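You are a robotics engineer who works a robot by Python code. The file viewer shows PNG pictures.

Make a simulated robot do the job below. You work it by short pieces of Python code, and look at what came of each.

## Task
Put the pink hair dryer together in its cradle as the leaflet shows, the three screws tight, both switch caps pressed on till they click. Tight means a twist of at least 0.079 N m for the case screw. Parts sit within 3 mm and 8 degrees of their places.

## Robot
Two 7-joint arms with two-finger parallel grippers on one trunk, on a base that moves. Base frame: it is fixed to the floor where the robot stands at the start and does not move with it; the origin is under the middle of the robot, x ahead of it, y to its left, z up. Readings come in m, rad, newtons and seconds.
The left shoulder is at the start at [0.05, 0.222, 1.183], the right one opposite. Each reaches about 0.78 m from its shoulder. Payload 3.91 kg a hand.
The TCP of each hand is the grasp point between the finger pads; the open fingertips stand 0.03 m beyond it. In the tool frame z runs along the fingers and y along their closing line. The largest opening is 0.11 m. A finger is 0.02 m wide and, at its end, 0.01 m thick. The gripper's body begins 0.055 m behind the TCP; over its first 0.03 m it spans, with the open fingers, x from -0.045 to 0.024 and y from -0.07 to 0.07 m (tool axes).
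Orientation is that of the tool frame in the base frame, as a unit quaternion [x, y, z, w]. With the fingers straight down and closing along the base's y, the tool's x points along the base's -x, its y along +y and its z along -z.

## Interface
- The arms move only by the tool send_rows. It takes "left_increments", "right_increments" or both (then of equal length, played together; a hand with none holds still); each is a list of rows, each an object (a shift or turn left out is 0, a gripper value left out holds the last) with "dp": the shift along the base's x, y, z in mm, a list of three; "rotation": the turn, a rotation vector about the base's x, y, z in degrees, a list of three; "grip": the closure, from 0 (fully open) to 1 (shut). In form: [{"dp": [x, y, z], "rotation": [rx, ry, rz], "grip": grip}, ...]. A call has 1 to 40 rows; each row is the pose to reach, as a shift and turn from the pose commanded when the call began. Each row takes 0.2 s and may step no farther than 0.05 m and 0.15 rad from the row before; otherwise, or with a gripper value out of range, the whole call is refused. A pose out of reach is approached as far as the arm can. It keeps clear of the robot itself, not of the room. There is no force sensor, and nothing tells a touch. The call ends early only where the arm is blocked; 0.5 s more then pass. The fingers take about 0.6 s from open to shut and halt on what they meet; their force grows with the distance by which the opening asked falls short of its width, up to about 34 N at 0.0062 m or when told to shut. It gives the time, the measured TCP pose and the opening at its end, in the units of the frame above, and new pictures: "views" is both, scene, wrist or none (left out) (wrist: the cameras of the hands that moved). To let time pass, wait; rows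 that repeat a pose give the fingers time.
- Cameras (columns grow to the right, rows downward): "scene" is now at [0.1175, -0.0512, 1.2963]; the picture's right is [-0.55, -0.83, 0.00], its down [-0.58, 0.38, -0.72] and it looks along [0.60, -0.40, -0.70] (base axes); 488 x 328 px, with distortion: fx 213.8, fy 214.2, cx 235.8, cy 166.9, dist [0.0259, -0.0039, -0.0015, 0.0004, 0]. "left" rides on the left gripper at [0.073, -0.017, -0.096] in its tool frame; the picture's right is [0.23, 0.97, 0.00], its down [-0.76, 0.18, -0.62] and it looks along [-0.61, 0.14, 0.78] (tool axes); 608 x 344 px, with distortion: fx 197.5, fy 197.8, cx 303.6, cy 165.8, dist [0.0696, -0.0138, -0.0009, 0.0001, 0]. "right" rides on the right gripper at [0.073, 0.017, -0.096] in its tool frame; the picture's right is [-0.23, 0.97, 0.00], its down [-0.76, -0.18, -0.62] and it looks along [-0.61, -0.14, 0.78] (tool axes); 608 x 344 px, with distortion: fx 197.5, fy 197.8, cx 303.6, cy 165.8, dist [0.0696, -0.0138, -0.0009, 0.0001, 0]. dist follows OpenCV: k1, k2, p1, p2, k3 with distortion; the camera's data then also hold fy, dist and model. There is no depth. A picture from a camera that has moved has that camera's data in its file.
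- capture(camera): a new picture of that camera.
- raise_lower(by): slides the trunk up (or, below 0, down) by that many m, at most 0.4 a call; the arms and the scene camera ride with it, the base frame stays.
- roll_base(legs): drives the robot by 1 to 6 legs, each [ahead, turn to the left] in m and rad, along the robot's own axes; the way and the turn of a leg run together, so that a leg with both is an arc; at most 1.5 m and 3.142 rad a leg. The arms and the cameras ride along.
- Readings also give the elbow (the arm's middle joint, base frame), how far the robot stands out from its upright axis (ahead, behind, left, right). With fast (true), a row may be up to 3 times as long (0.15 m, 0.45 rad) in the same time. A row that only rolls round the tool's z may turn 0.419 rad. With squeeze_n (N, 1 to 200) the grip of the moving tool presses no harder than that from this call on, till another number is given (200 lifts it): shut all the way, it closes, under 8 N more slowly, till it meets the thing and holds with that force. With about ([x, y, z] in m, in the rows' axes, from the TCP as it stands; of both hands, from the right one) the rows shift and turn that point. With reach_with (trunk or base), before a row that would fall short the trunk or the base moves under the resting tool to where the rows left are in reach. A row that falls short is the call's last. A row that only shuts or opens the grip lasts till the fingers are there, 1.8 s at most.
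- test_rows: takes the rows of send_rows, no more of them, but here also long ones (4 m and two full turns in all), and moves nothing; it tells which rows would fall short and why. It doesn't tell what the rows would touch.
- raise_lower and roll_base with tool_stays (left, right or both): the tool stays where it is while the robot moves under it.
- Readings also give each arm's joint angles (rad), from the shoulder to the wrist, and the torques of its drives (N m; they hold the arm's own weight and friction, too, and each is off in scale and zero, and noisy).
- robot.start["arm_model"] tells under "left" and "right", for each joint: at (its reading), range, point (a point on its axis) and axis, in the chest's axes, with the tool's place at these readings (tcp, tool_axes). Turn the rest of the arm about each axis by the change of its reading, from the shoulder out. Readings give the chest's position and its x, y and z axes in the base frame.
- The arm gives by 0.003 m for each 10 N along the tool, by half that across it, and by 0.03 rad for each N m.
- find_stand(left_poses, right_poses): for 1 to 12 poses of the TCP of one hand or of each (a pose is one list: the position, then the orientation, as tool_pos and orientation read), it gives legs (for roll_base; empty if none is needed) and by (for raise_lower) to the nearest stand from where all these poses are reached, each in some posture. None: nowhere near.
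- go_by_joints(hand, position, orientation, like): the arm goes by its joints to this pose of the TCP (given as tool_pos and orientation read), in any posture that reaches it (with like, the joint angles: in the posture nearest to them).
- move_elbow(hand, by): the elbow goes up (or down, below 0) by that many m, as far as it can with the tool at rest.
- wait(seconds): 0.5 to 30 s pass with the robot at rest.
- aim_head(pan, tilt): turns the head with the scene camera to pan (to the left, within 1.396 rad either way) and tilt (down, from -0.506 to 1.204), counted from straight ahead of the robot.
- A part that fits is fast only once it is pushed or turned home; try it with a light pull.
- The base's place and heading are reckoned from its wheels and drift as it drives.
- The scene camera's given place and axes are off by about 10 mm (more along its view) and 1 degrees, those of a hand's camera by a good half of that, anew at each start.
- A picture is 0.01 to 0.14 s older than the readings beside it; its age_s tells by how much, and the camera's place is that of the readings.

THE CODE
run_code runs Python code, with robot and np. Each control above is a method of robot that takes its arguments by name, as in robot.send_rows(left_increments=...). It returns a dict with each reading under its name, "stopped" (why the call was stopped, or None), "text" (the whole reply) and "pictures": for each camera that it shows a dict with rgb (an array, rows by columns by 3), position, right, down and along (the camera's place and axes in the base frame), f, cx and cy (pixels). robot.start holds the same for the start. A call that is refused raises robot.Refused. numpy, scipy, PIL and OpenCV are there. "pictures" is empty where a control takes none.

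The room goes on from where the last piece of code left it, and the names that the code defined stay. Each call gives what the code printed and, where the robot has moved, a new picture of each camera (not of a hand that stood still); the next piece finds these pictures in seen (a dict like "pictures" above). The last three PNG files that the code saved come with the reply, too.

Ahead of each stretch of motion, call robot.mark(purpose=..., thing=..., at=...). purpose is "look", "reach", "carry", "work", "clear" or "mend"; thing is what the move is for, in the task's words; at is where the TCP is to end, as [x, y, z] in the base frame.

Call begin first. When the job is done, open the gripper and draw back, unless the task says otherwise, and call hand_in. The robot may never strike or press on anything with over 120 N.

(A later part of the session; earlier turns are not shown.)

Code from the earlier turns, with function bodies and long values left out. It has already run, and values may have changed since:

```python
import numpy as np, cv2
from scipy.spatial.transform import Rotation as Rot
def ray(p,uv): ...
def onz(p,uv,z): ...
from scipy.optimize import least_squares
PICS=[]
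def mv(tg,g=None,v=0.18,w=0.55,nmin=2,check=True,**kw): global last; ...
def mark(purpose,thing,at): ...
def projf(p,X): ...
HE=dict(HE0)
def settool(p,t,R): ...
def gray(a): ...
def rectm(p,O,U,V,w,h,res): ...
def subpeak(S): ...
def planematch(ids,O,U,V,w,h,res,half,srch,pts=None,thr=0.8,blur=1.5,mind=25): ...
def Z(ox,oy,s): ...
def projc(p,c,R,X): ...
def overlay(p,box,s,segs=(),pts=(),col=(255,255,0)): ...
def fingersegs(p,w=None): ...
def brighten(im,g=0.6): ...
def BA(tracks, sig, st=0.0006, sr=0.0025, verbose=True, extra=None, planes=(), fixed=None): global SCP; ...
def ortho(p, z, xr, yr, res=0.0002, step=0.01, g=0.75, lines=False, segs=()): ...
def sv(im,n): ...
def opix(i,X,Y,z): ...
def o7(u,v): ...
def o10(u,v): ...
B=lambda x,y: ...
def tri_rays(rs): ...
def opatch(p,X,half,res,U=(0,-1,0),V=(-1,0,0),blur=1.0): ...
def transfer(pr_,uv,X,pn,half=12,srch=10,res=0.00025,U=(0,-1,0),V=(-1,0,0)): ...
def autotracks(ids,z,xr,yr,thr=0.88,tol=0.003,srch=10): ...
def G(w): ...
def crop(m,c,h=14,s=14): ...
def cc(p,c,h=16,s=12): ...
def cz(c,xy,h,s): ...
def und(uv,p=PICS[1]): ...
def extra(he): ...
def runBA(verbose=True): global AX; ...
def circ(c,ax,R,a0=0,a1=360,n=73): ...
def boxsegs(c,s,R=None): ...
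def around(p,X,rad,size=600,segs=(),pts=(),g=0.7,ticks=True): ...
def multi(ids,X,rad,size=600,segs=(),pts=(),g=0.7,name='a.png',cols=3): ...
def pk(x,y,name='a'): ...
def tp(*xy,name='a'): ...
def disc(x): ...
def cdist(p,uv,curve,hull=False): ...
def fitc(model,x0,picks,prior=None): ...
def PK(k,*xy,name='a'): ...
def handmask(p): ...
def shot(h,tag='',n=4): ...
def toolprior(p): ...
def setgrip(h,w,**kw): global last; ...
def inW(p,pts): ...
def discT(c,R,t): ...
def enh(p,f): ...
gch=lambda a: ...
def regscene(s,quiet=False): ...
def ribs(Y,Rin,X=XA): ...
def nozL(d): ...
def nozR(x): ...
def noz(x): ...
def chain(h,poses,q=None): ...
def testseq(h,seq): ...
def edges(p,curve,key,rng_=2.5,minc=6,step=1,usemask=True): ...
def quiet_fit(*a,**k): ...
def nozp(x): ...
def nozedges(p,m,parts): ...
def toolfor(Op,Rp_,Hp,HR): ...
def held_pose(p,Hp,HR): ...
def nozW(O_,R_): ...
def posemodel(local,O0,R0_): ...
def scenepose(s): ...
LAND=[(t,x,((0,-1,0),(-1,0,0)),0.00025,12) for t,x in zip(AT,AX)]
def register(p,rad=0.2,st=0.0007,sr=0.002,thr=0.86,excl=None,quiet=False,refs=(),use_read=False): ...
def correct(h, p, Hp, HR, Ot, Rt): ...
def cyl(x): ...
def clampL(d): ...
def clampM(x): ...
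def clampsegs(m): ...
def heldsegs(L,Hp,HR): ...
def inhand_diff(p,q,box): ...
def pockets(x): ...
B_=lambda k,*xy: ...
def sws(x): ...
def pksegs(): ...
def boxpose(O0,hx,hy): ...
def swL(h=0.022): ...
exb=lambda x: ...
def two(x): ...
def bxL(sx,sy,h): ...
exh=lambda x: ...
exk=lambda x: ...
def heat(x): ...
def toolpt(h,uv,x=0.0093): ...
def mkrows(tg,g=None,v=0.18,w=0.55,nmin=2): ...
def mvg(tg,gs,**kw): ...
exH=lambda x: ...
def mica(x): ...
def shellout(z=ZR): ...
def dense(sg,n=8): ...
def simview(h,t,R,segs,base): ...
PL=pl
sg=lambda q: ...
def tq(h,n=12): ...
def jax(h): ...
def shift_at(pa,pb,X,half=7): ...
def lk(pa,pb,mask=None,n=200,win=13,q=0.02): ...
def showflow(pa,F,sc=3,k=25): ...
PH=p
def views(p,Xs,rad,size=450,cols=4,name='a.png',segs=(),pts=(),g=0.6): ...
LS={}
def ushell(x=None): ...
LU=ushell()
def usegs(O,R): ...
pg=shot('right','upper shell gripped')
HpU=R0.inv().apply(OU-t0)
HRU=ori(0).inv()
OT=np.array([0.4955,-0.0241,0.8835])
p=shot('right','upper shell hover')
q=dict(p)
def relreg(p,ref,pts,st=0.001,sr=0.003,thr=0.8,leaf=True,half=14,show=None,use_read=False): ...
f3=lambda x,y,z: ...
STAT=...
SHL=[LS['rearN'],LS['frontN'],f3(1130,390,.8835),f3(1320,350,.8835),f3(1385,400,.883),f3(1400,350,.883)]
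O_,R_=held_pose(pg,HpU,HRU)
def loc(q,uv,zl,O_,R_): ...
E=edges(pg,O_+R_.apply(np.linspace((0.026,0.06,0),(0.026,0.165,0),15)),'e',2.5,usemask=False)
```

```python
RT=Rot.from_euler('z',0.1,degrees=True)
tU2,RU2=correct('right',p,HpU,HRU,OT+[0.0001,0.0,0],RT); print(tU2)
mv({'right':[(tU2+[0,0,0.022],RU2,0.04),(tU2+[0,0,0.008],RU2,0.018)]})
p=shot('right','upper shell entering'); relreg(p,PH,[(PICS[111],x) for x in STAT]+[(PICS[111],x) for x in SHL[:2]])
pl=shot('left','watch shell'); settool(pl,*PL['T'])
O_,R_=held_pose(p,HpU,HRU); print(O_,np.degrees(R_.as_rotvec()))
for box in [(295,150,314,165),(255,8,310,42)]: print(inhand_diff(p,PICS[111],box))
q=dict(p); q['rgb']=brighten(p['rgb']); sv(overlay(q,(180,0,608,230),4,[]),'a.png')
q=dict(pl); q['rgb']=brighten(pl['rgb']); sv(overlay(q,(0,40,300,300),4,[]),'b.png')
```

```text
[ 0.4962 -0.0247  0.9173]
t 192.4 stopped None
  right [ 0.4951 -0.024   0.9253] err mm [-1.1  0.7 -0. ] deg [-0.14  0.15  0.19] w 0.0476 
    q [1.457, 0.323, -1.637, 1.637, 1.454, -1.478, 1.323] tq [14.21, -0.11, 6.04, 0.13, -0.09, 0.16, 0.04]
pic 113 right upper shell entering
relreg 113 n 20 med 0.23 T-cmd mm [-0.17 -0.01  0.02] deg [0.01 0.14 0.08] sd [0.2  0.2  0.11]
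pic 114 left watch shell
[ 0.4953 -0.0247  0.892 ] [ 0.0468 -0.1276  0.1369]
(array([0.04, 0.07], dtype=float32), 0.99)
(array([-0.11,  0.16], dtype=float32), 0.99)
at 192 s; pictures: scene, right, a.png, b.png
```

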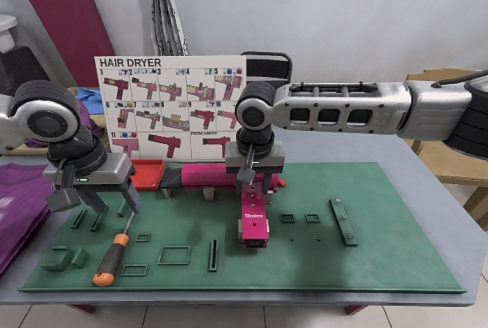

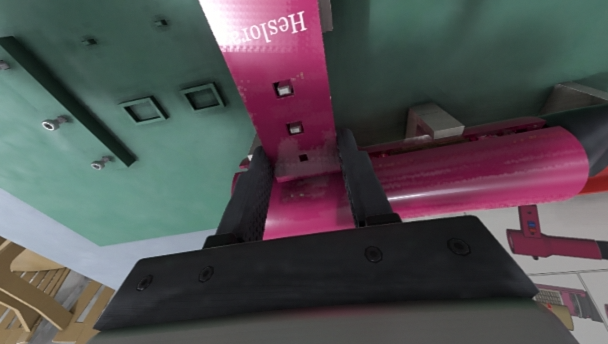

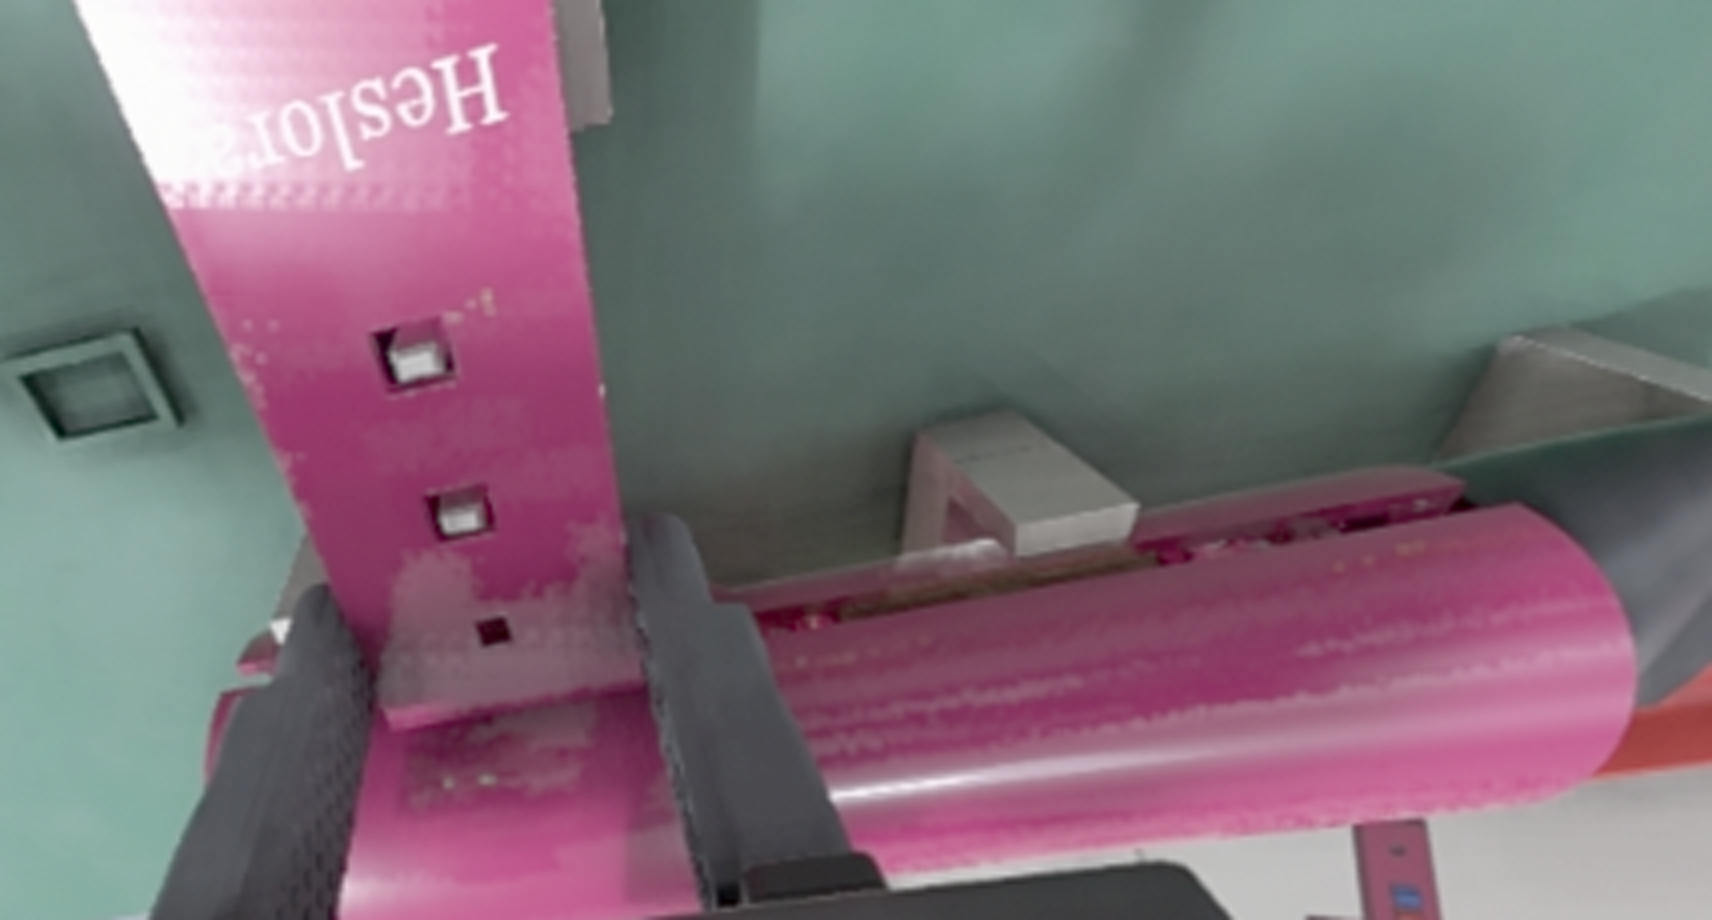

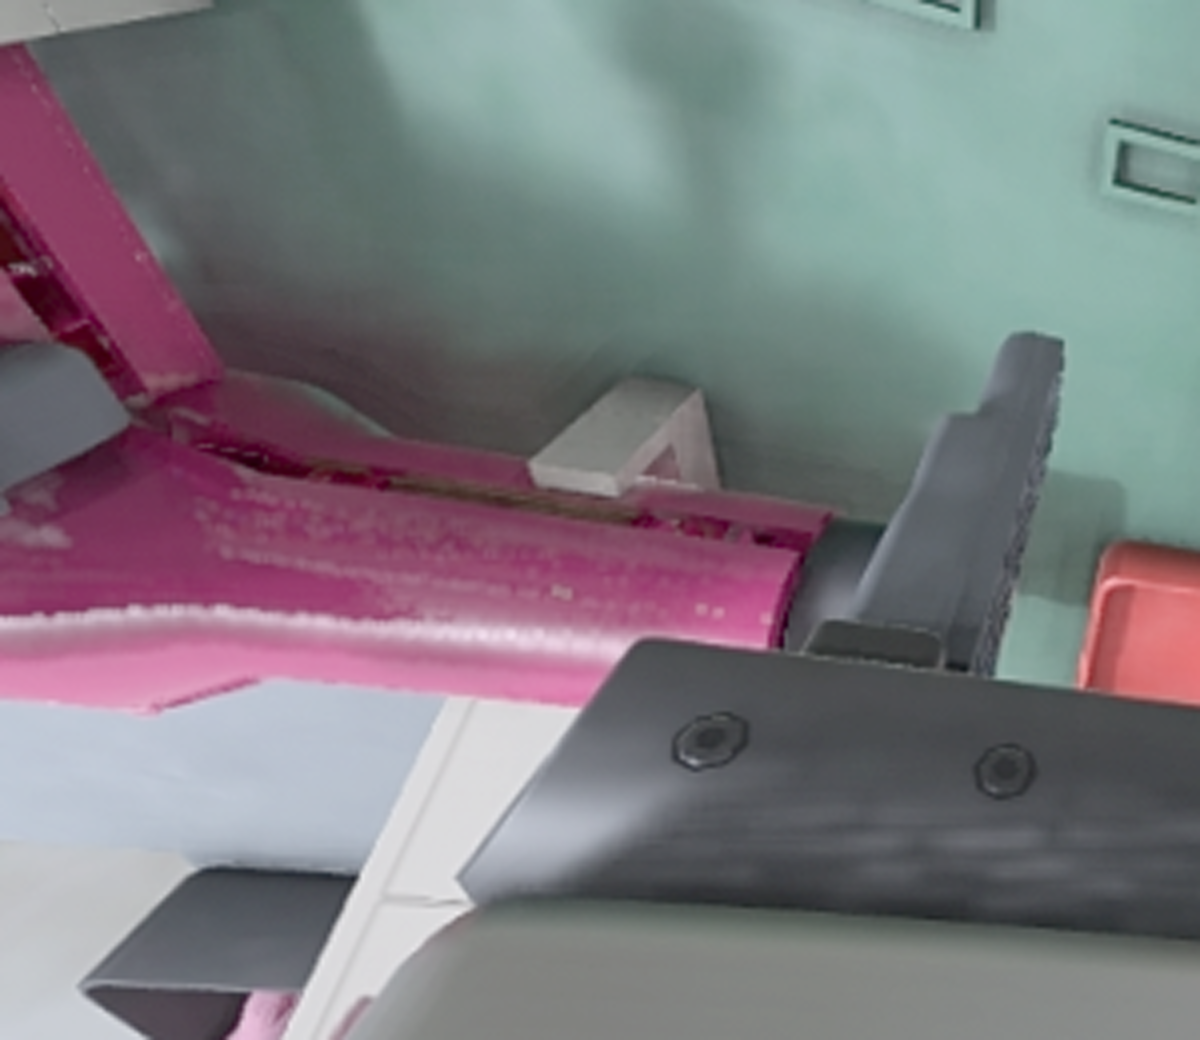

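```python
tU3=tU2+[0.0003,0.0005,-0.0007]
mv({'right':[(tU3+[0,0,0.006],RU2,0.012),(tU3,RU2,0.012)]})
p=shot('right','upper shell down'); relreg(p,PH,[(PICS[113],x) for x in STAT],st=0.002)
pl=shot('left','watch shell'); settool(pl,*PL['T'])
O_,R_=held_pose(p,HpU,HRU); print(O_,np.degrees(R_.as_rotvec()))
for box in [(295,150,314,165),(255,8,310,42)]: print(inhand_diff(p,PICS[111],box))
q=dict(p); q['rgb']=brighten(p['rgb']); sv(overlay(q,(180,0,608,230),4,[]),'a.png')
q=dict(pl); q['rgb']=brighten(pl['rgb']); sv(overlay(q,(0,40,300,300),4,[]),'b.png')
```

```text
t 193.9 stopped None
  right [ 0.4967 -0.0229  0.9162] err mm [ 0.2  1.3 -0.4] deg [-0.14  0.15  0.3 ] w 0.0476 
    q [1.442, 0.318, -1.646, 1.623, 1.438, -1.464, 1.318] tq [14.23, -0.78, 6.21, 0.08, -0.11, 0.14, 0.01]
pic 115 right upper shell down
relreg 115 n 23 med 0.19 T-cmd mm [ 0.85 -0.01 -0.07] deg [0.04 0.38 0.08] sd [0.1  0.14 0.09]
pic 116 left watch shell
[ 0.4965 -0.0242  0.8832] [0.0773 0.1057 0.1344]
(array([-0.01,  0.09], dtype=float32), 0.99)
(array([-0.11,  0.16], dtype=float32), 0.99)
at 194 s; pictures: scene, right, a.png, b.png
```

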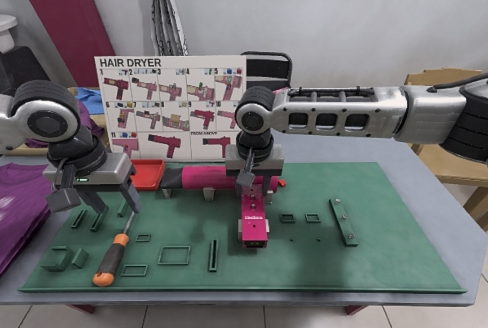

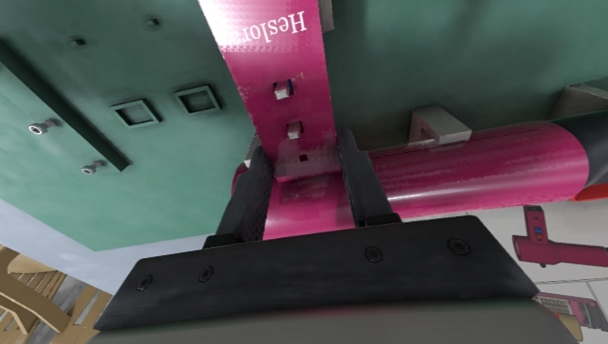

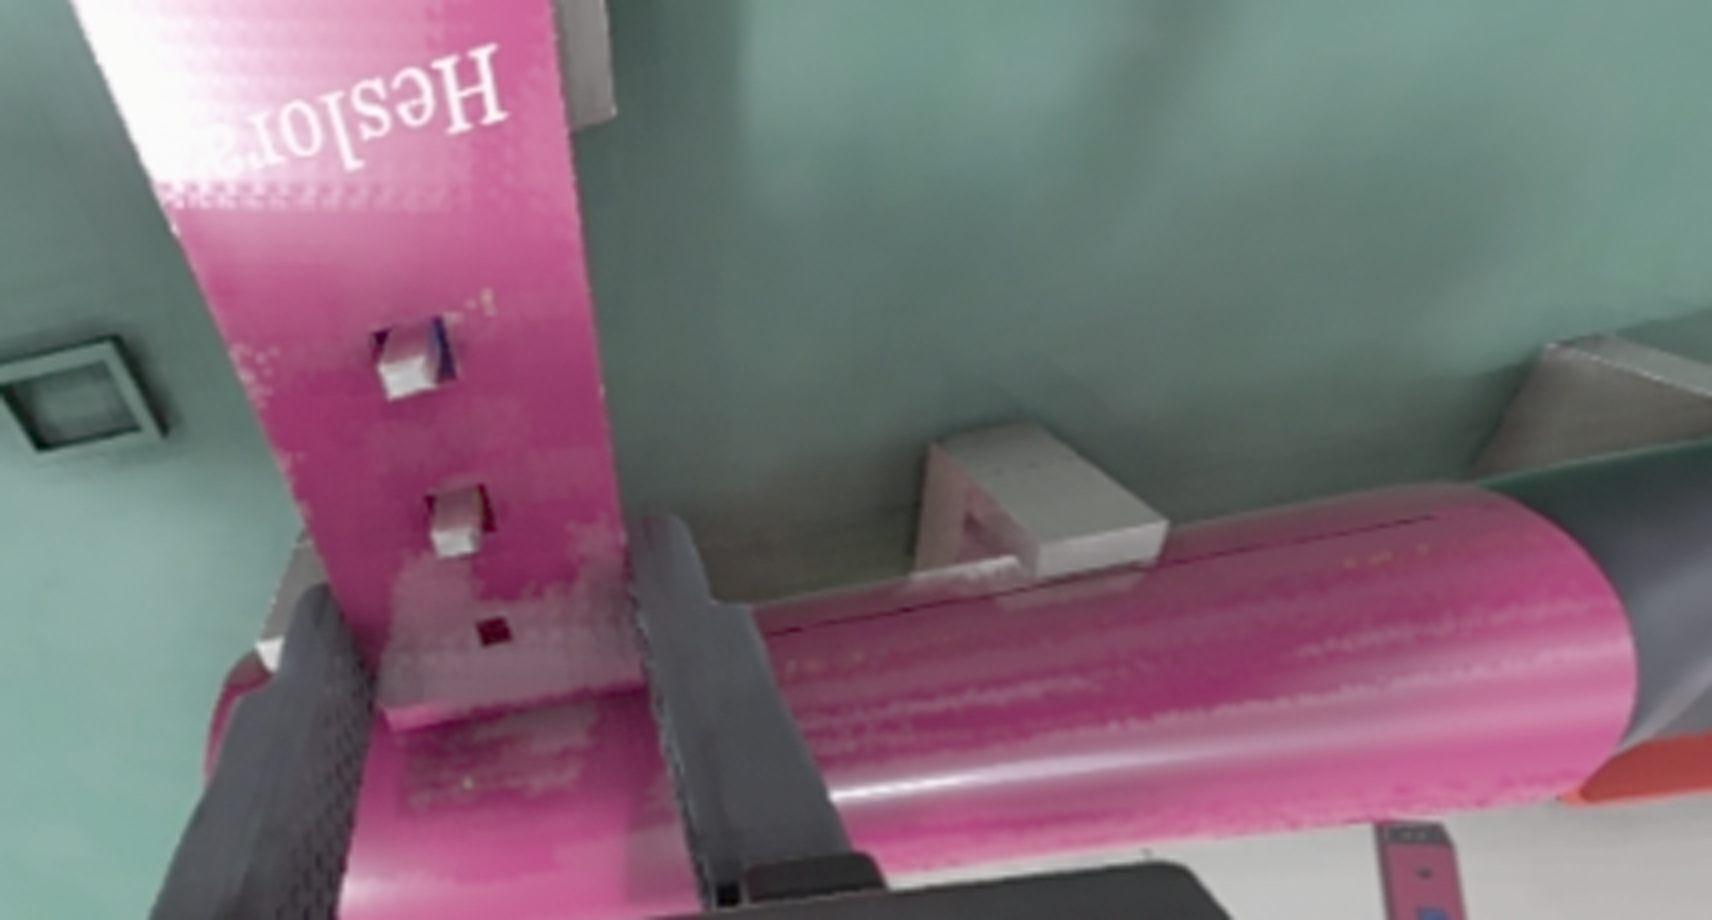

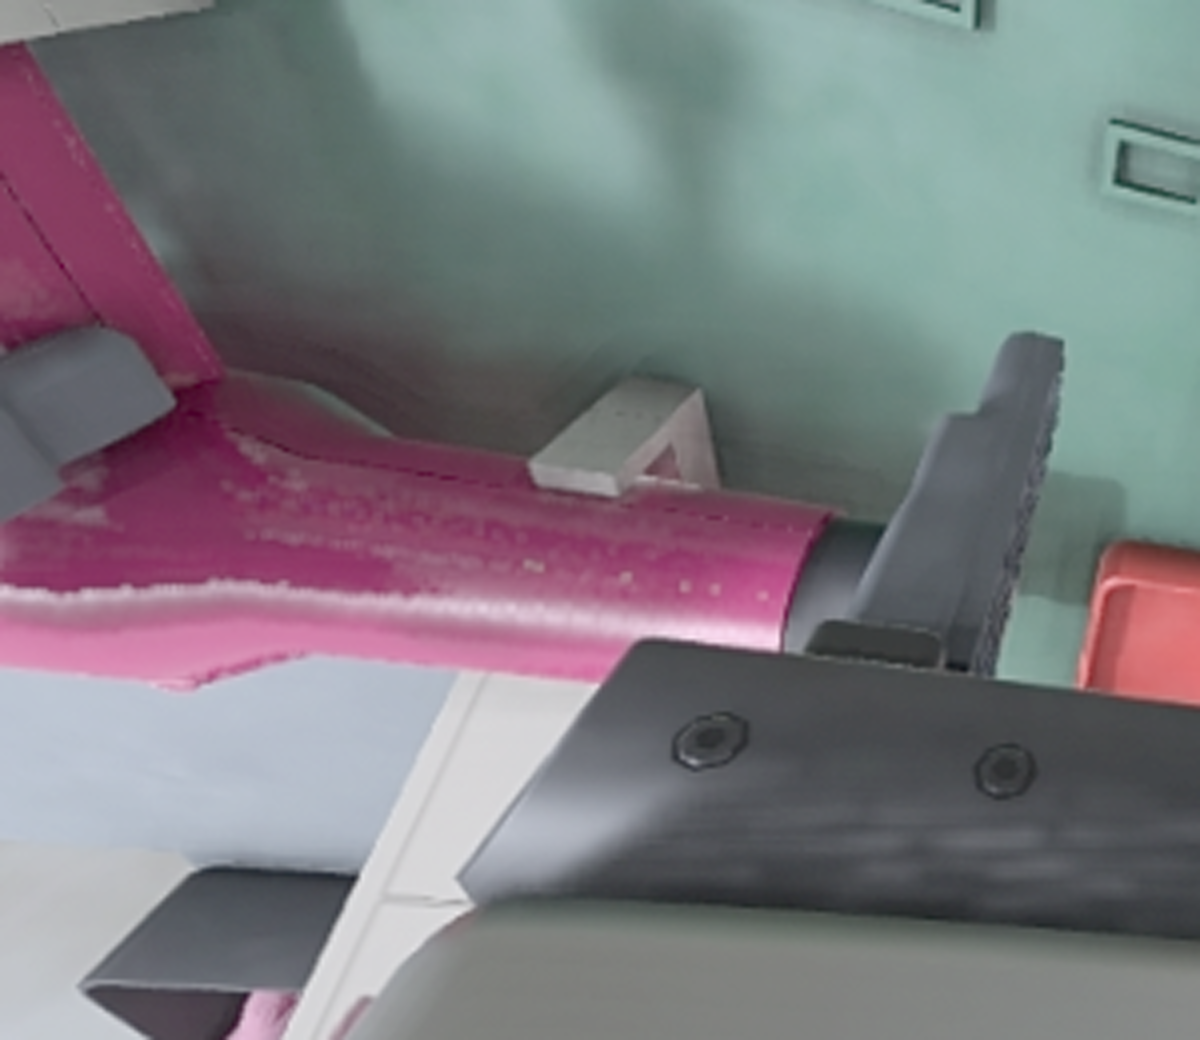

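```python
views([PICS[113]]*2+[p]*2,[LS['blue'],LS['red']]*2,0.009,pts=[LS['blue'],LS['red']],name='a.png')
views([p]*2+[pl]*2,[LS['rearN'],LS['frontN'],LS['frontN'],(0.511,0,0.883)],0.014,name='b.png')
```

```text
at 194 s; pictures: a.png, b.png
```

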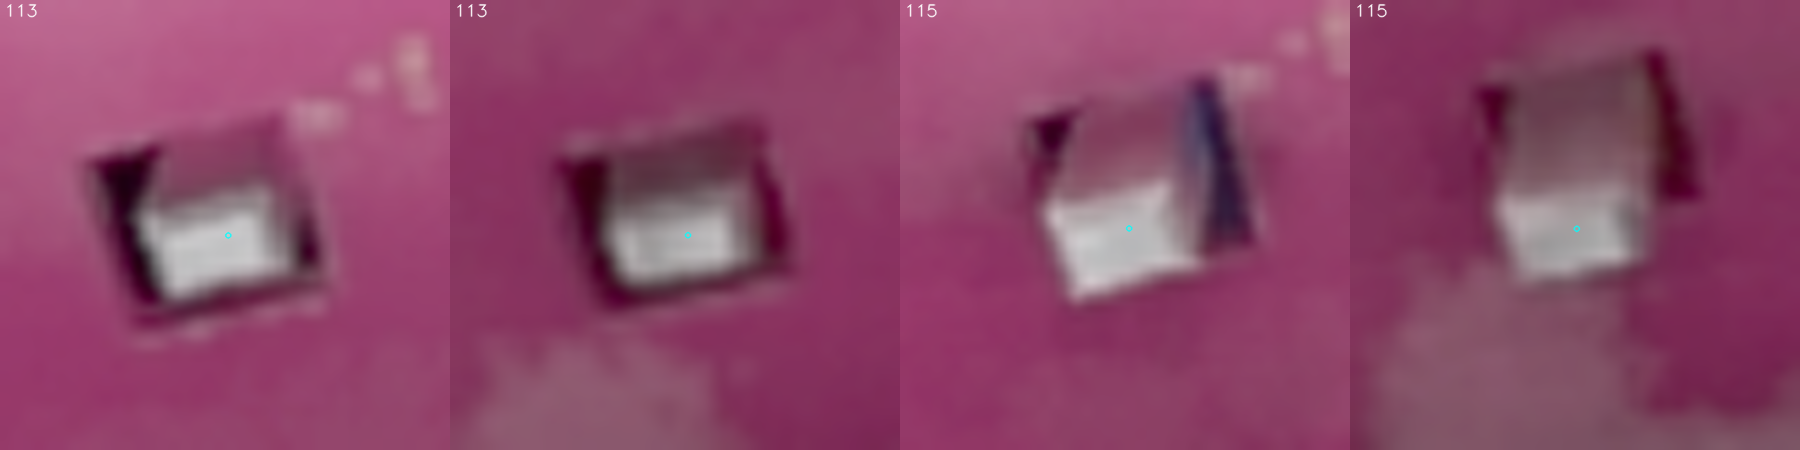

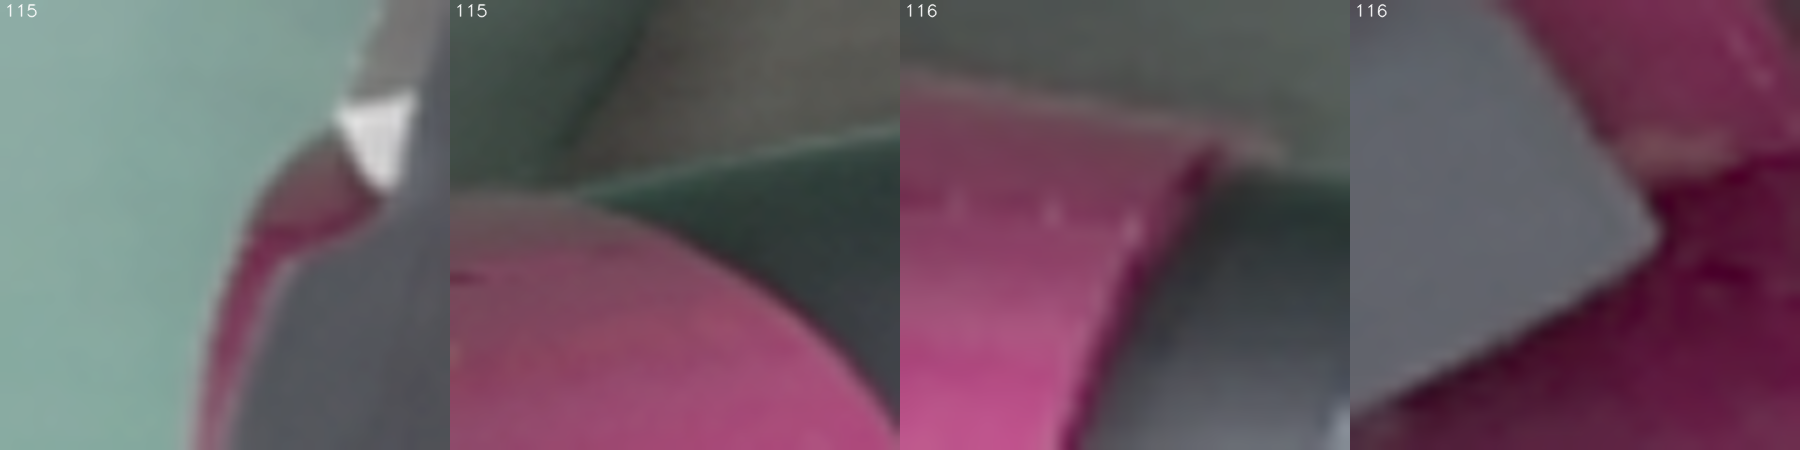

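```python
tU4=tU3+[-0.0004,-0.0001,-0.0018]
mark('work','upper shell',tU4)
mv({'right':[(tU4,RU2,0.01)]})
p=shot('right','upper shell pressed'); relreg(p,PH,[(PICS[115],x) for x in STAT],st=0.002)
pl=shot('left','watch shell'); settool(pl,*PL['T'])
O_,R_=held_pose(p,HpU,HRU); print(O_,np.degrees(R_.as_rotvec()))
q=dict(p); q['rgb']=brighten(p['rgb']); sv(overlay(q,(180,0,608,230),4,[]),'a.png')
q=dict(pl); q['rgb']=brighten(pl['rgb']); sv(overlay(q,(0,40,300,300),4,[]),'b.png')
multi([109,110,107,111,115,58],(0.4963,-0.2352,0.85),0.014,600,name='c.png')
```

```text
t 194.5 stopped None
  right [ 0.4959 -0.0242  0.9152] err mm [-0.2  0.1  0.4] deg [0.08 0.28 0.19] w 0.0476 
    q [1.438, 0.321, -1.644, 1.627, 1.438, -1.461, 1.318] tq [13.07, -1.03, 5.63, 0.24, -0.23, 0.04, 0.12]
pic 117 right upper shell pressed
relreg 117 n 23 med 0.13 T-cmd mm [0.44 0.05 0.87] deg [0.26 0.4  0.07] sd [0.1  0.1  0.08]
pic 118 left watch shell
[ 0.4956 -0.0241  0.8823] [0.2938 0.1283 0.1206]
at 195 s; pictures: scene, a.png, b.png, c.png
```

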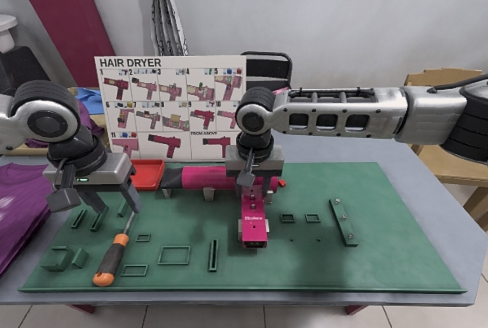

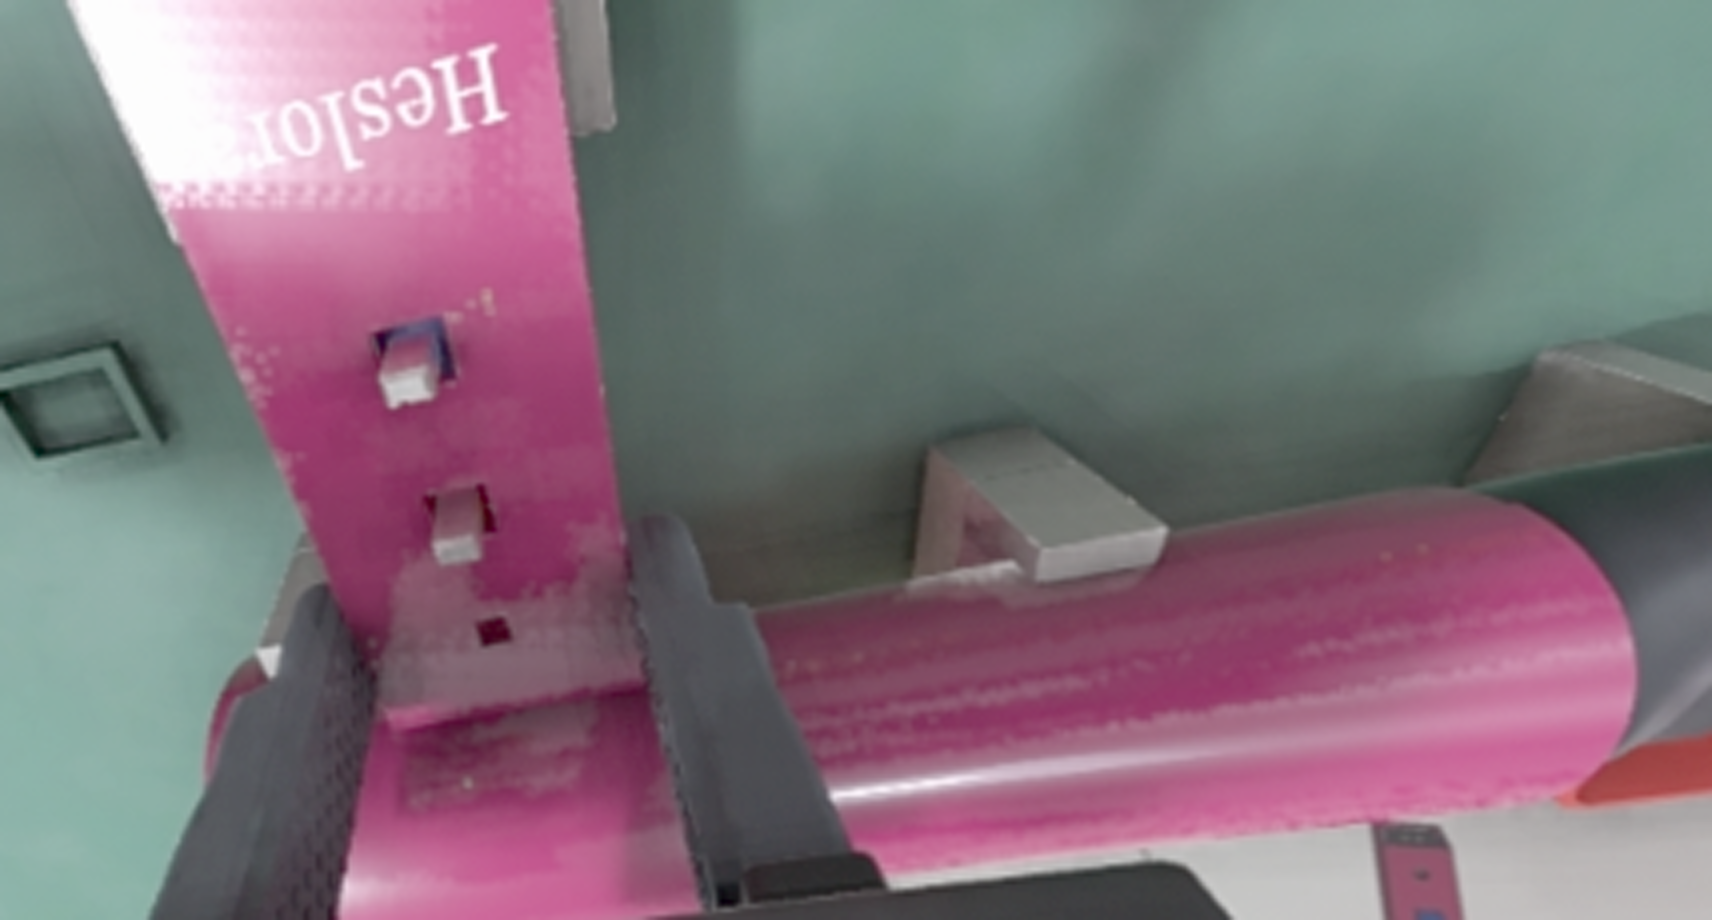

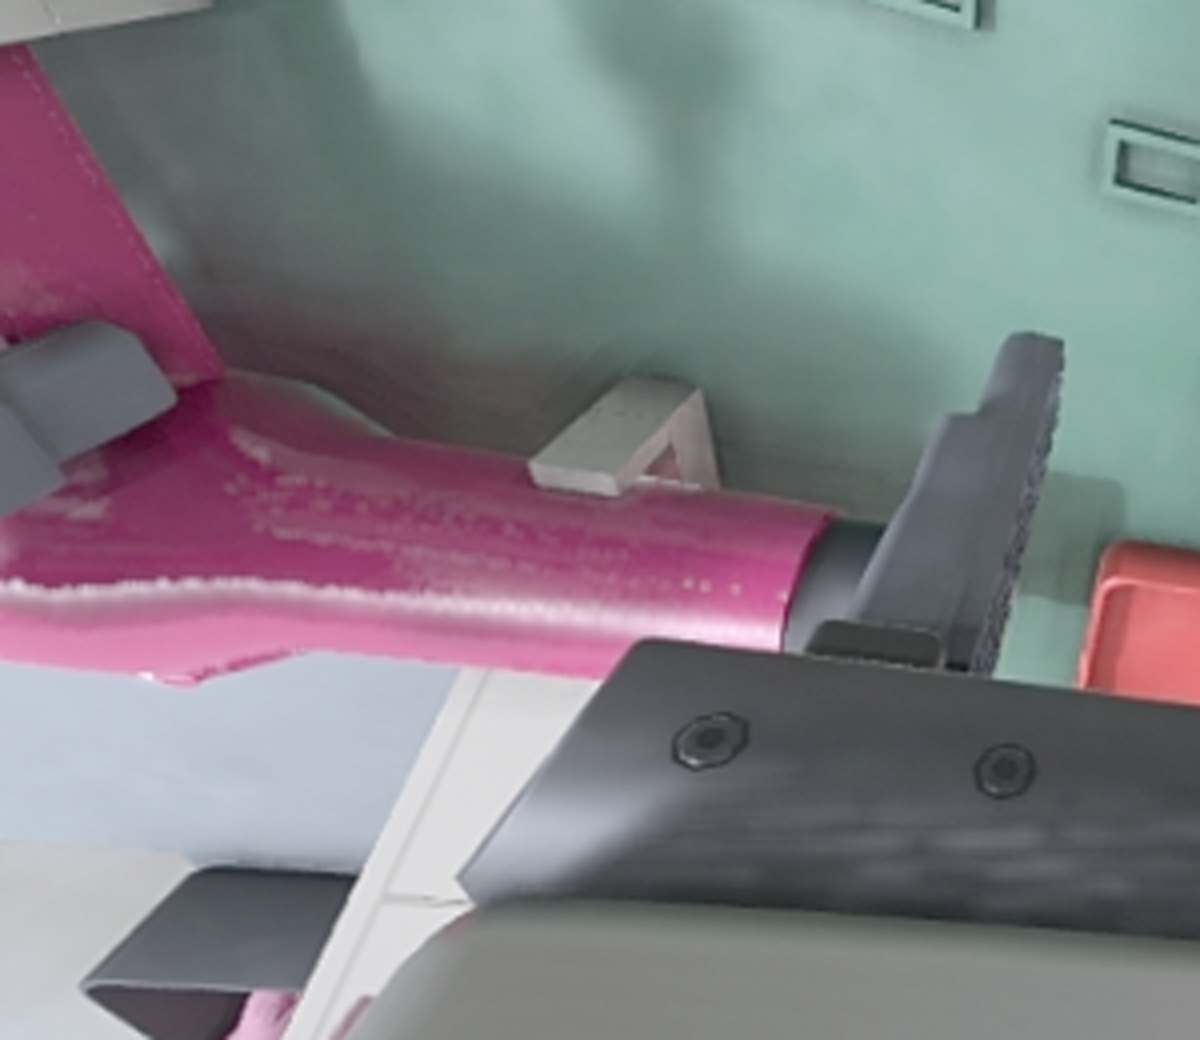

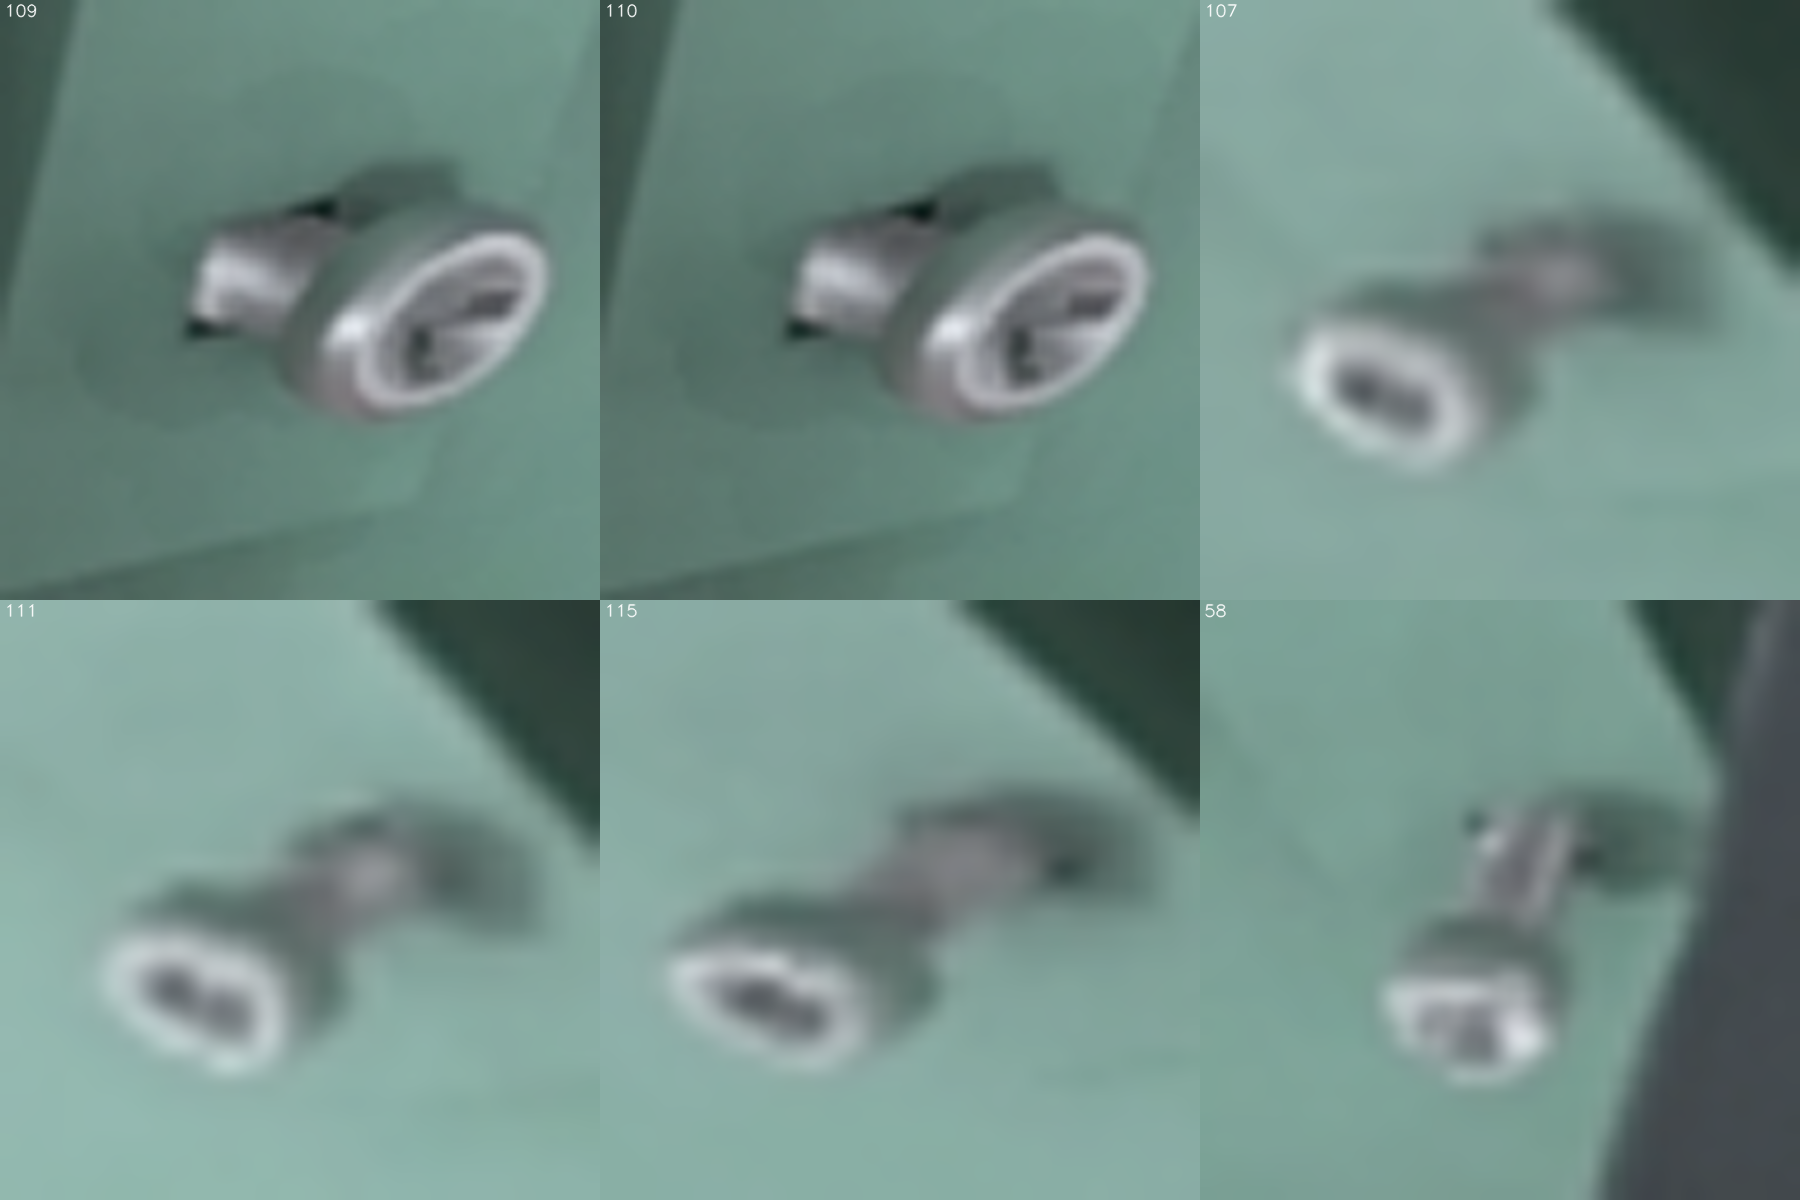

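```python
SC=[np.array(a)/1000 for a in [(406.1,-235.1,857),(451.2,-235.2,857),(496.3,-235.2,856.5)]]
def screwsegs(c,Rh=0.005,Hh=0.0045,Rs=0.0025,L=0.02,R=None):
    R=R or Rot.identity(); ax=R.apply([0,0,1.])
    return [circ(c,ax,Rh*0.85),circ(c-ax*Hh,ax,Rh),circ(c-ax*(Hh+L),ax,Rs),[c,c-ax*(Hh+L)]]
ims=[]
views([PICS[i] for i in (109,28,14,65,58,28,51,65,58,28,107,65)],[SC[2]-[0,0,.006]]*4+[SC[1]-[0,0,.006]]*4+[SC[0]-[0,0,.006]]*4,0.012,name='a.png')
views([PICS[i] for i in (109,28,14,65,58,28,51,65,58,28,107,65)],[SC[2]-[0,0,.006]]*4+[SC[1]-[0,0,.006]]*4+[SC[0]-[0,0,.006]]*4,0.012,name='b.png',segs=sum([screwsegs(c,L=0.011) for c in SC],[]))
```

```text
at 195 s; pictures: a.png, b.png
```

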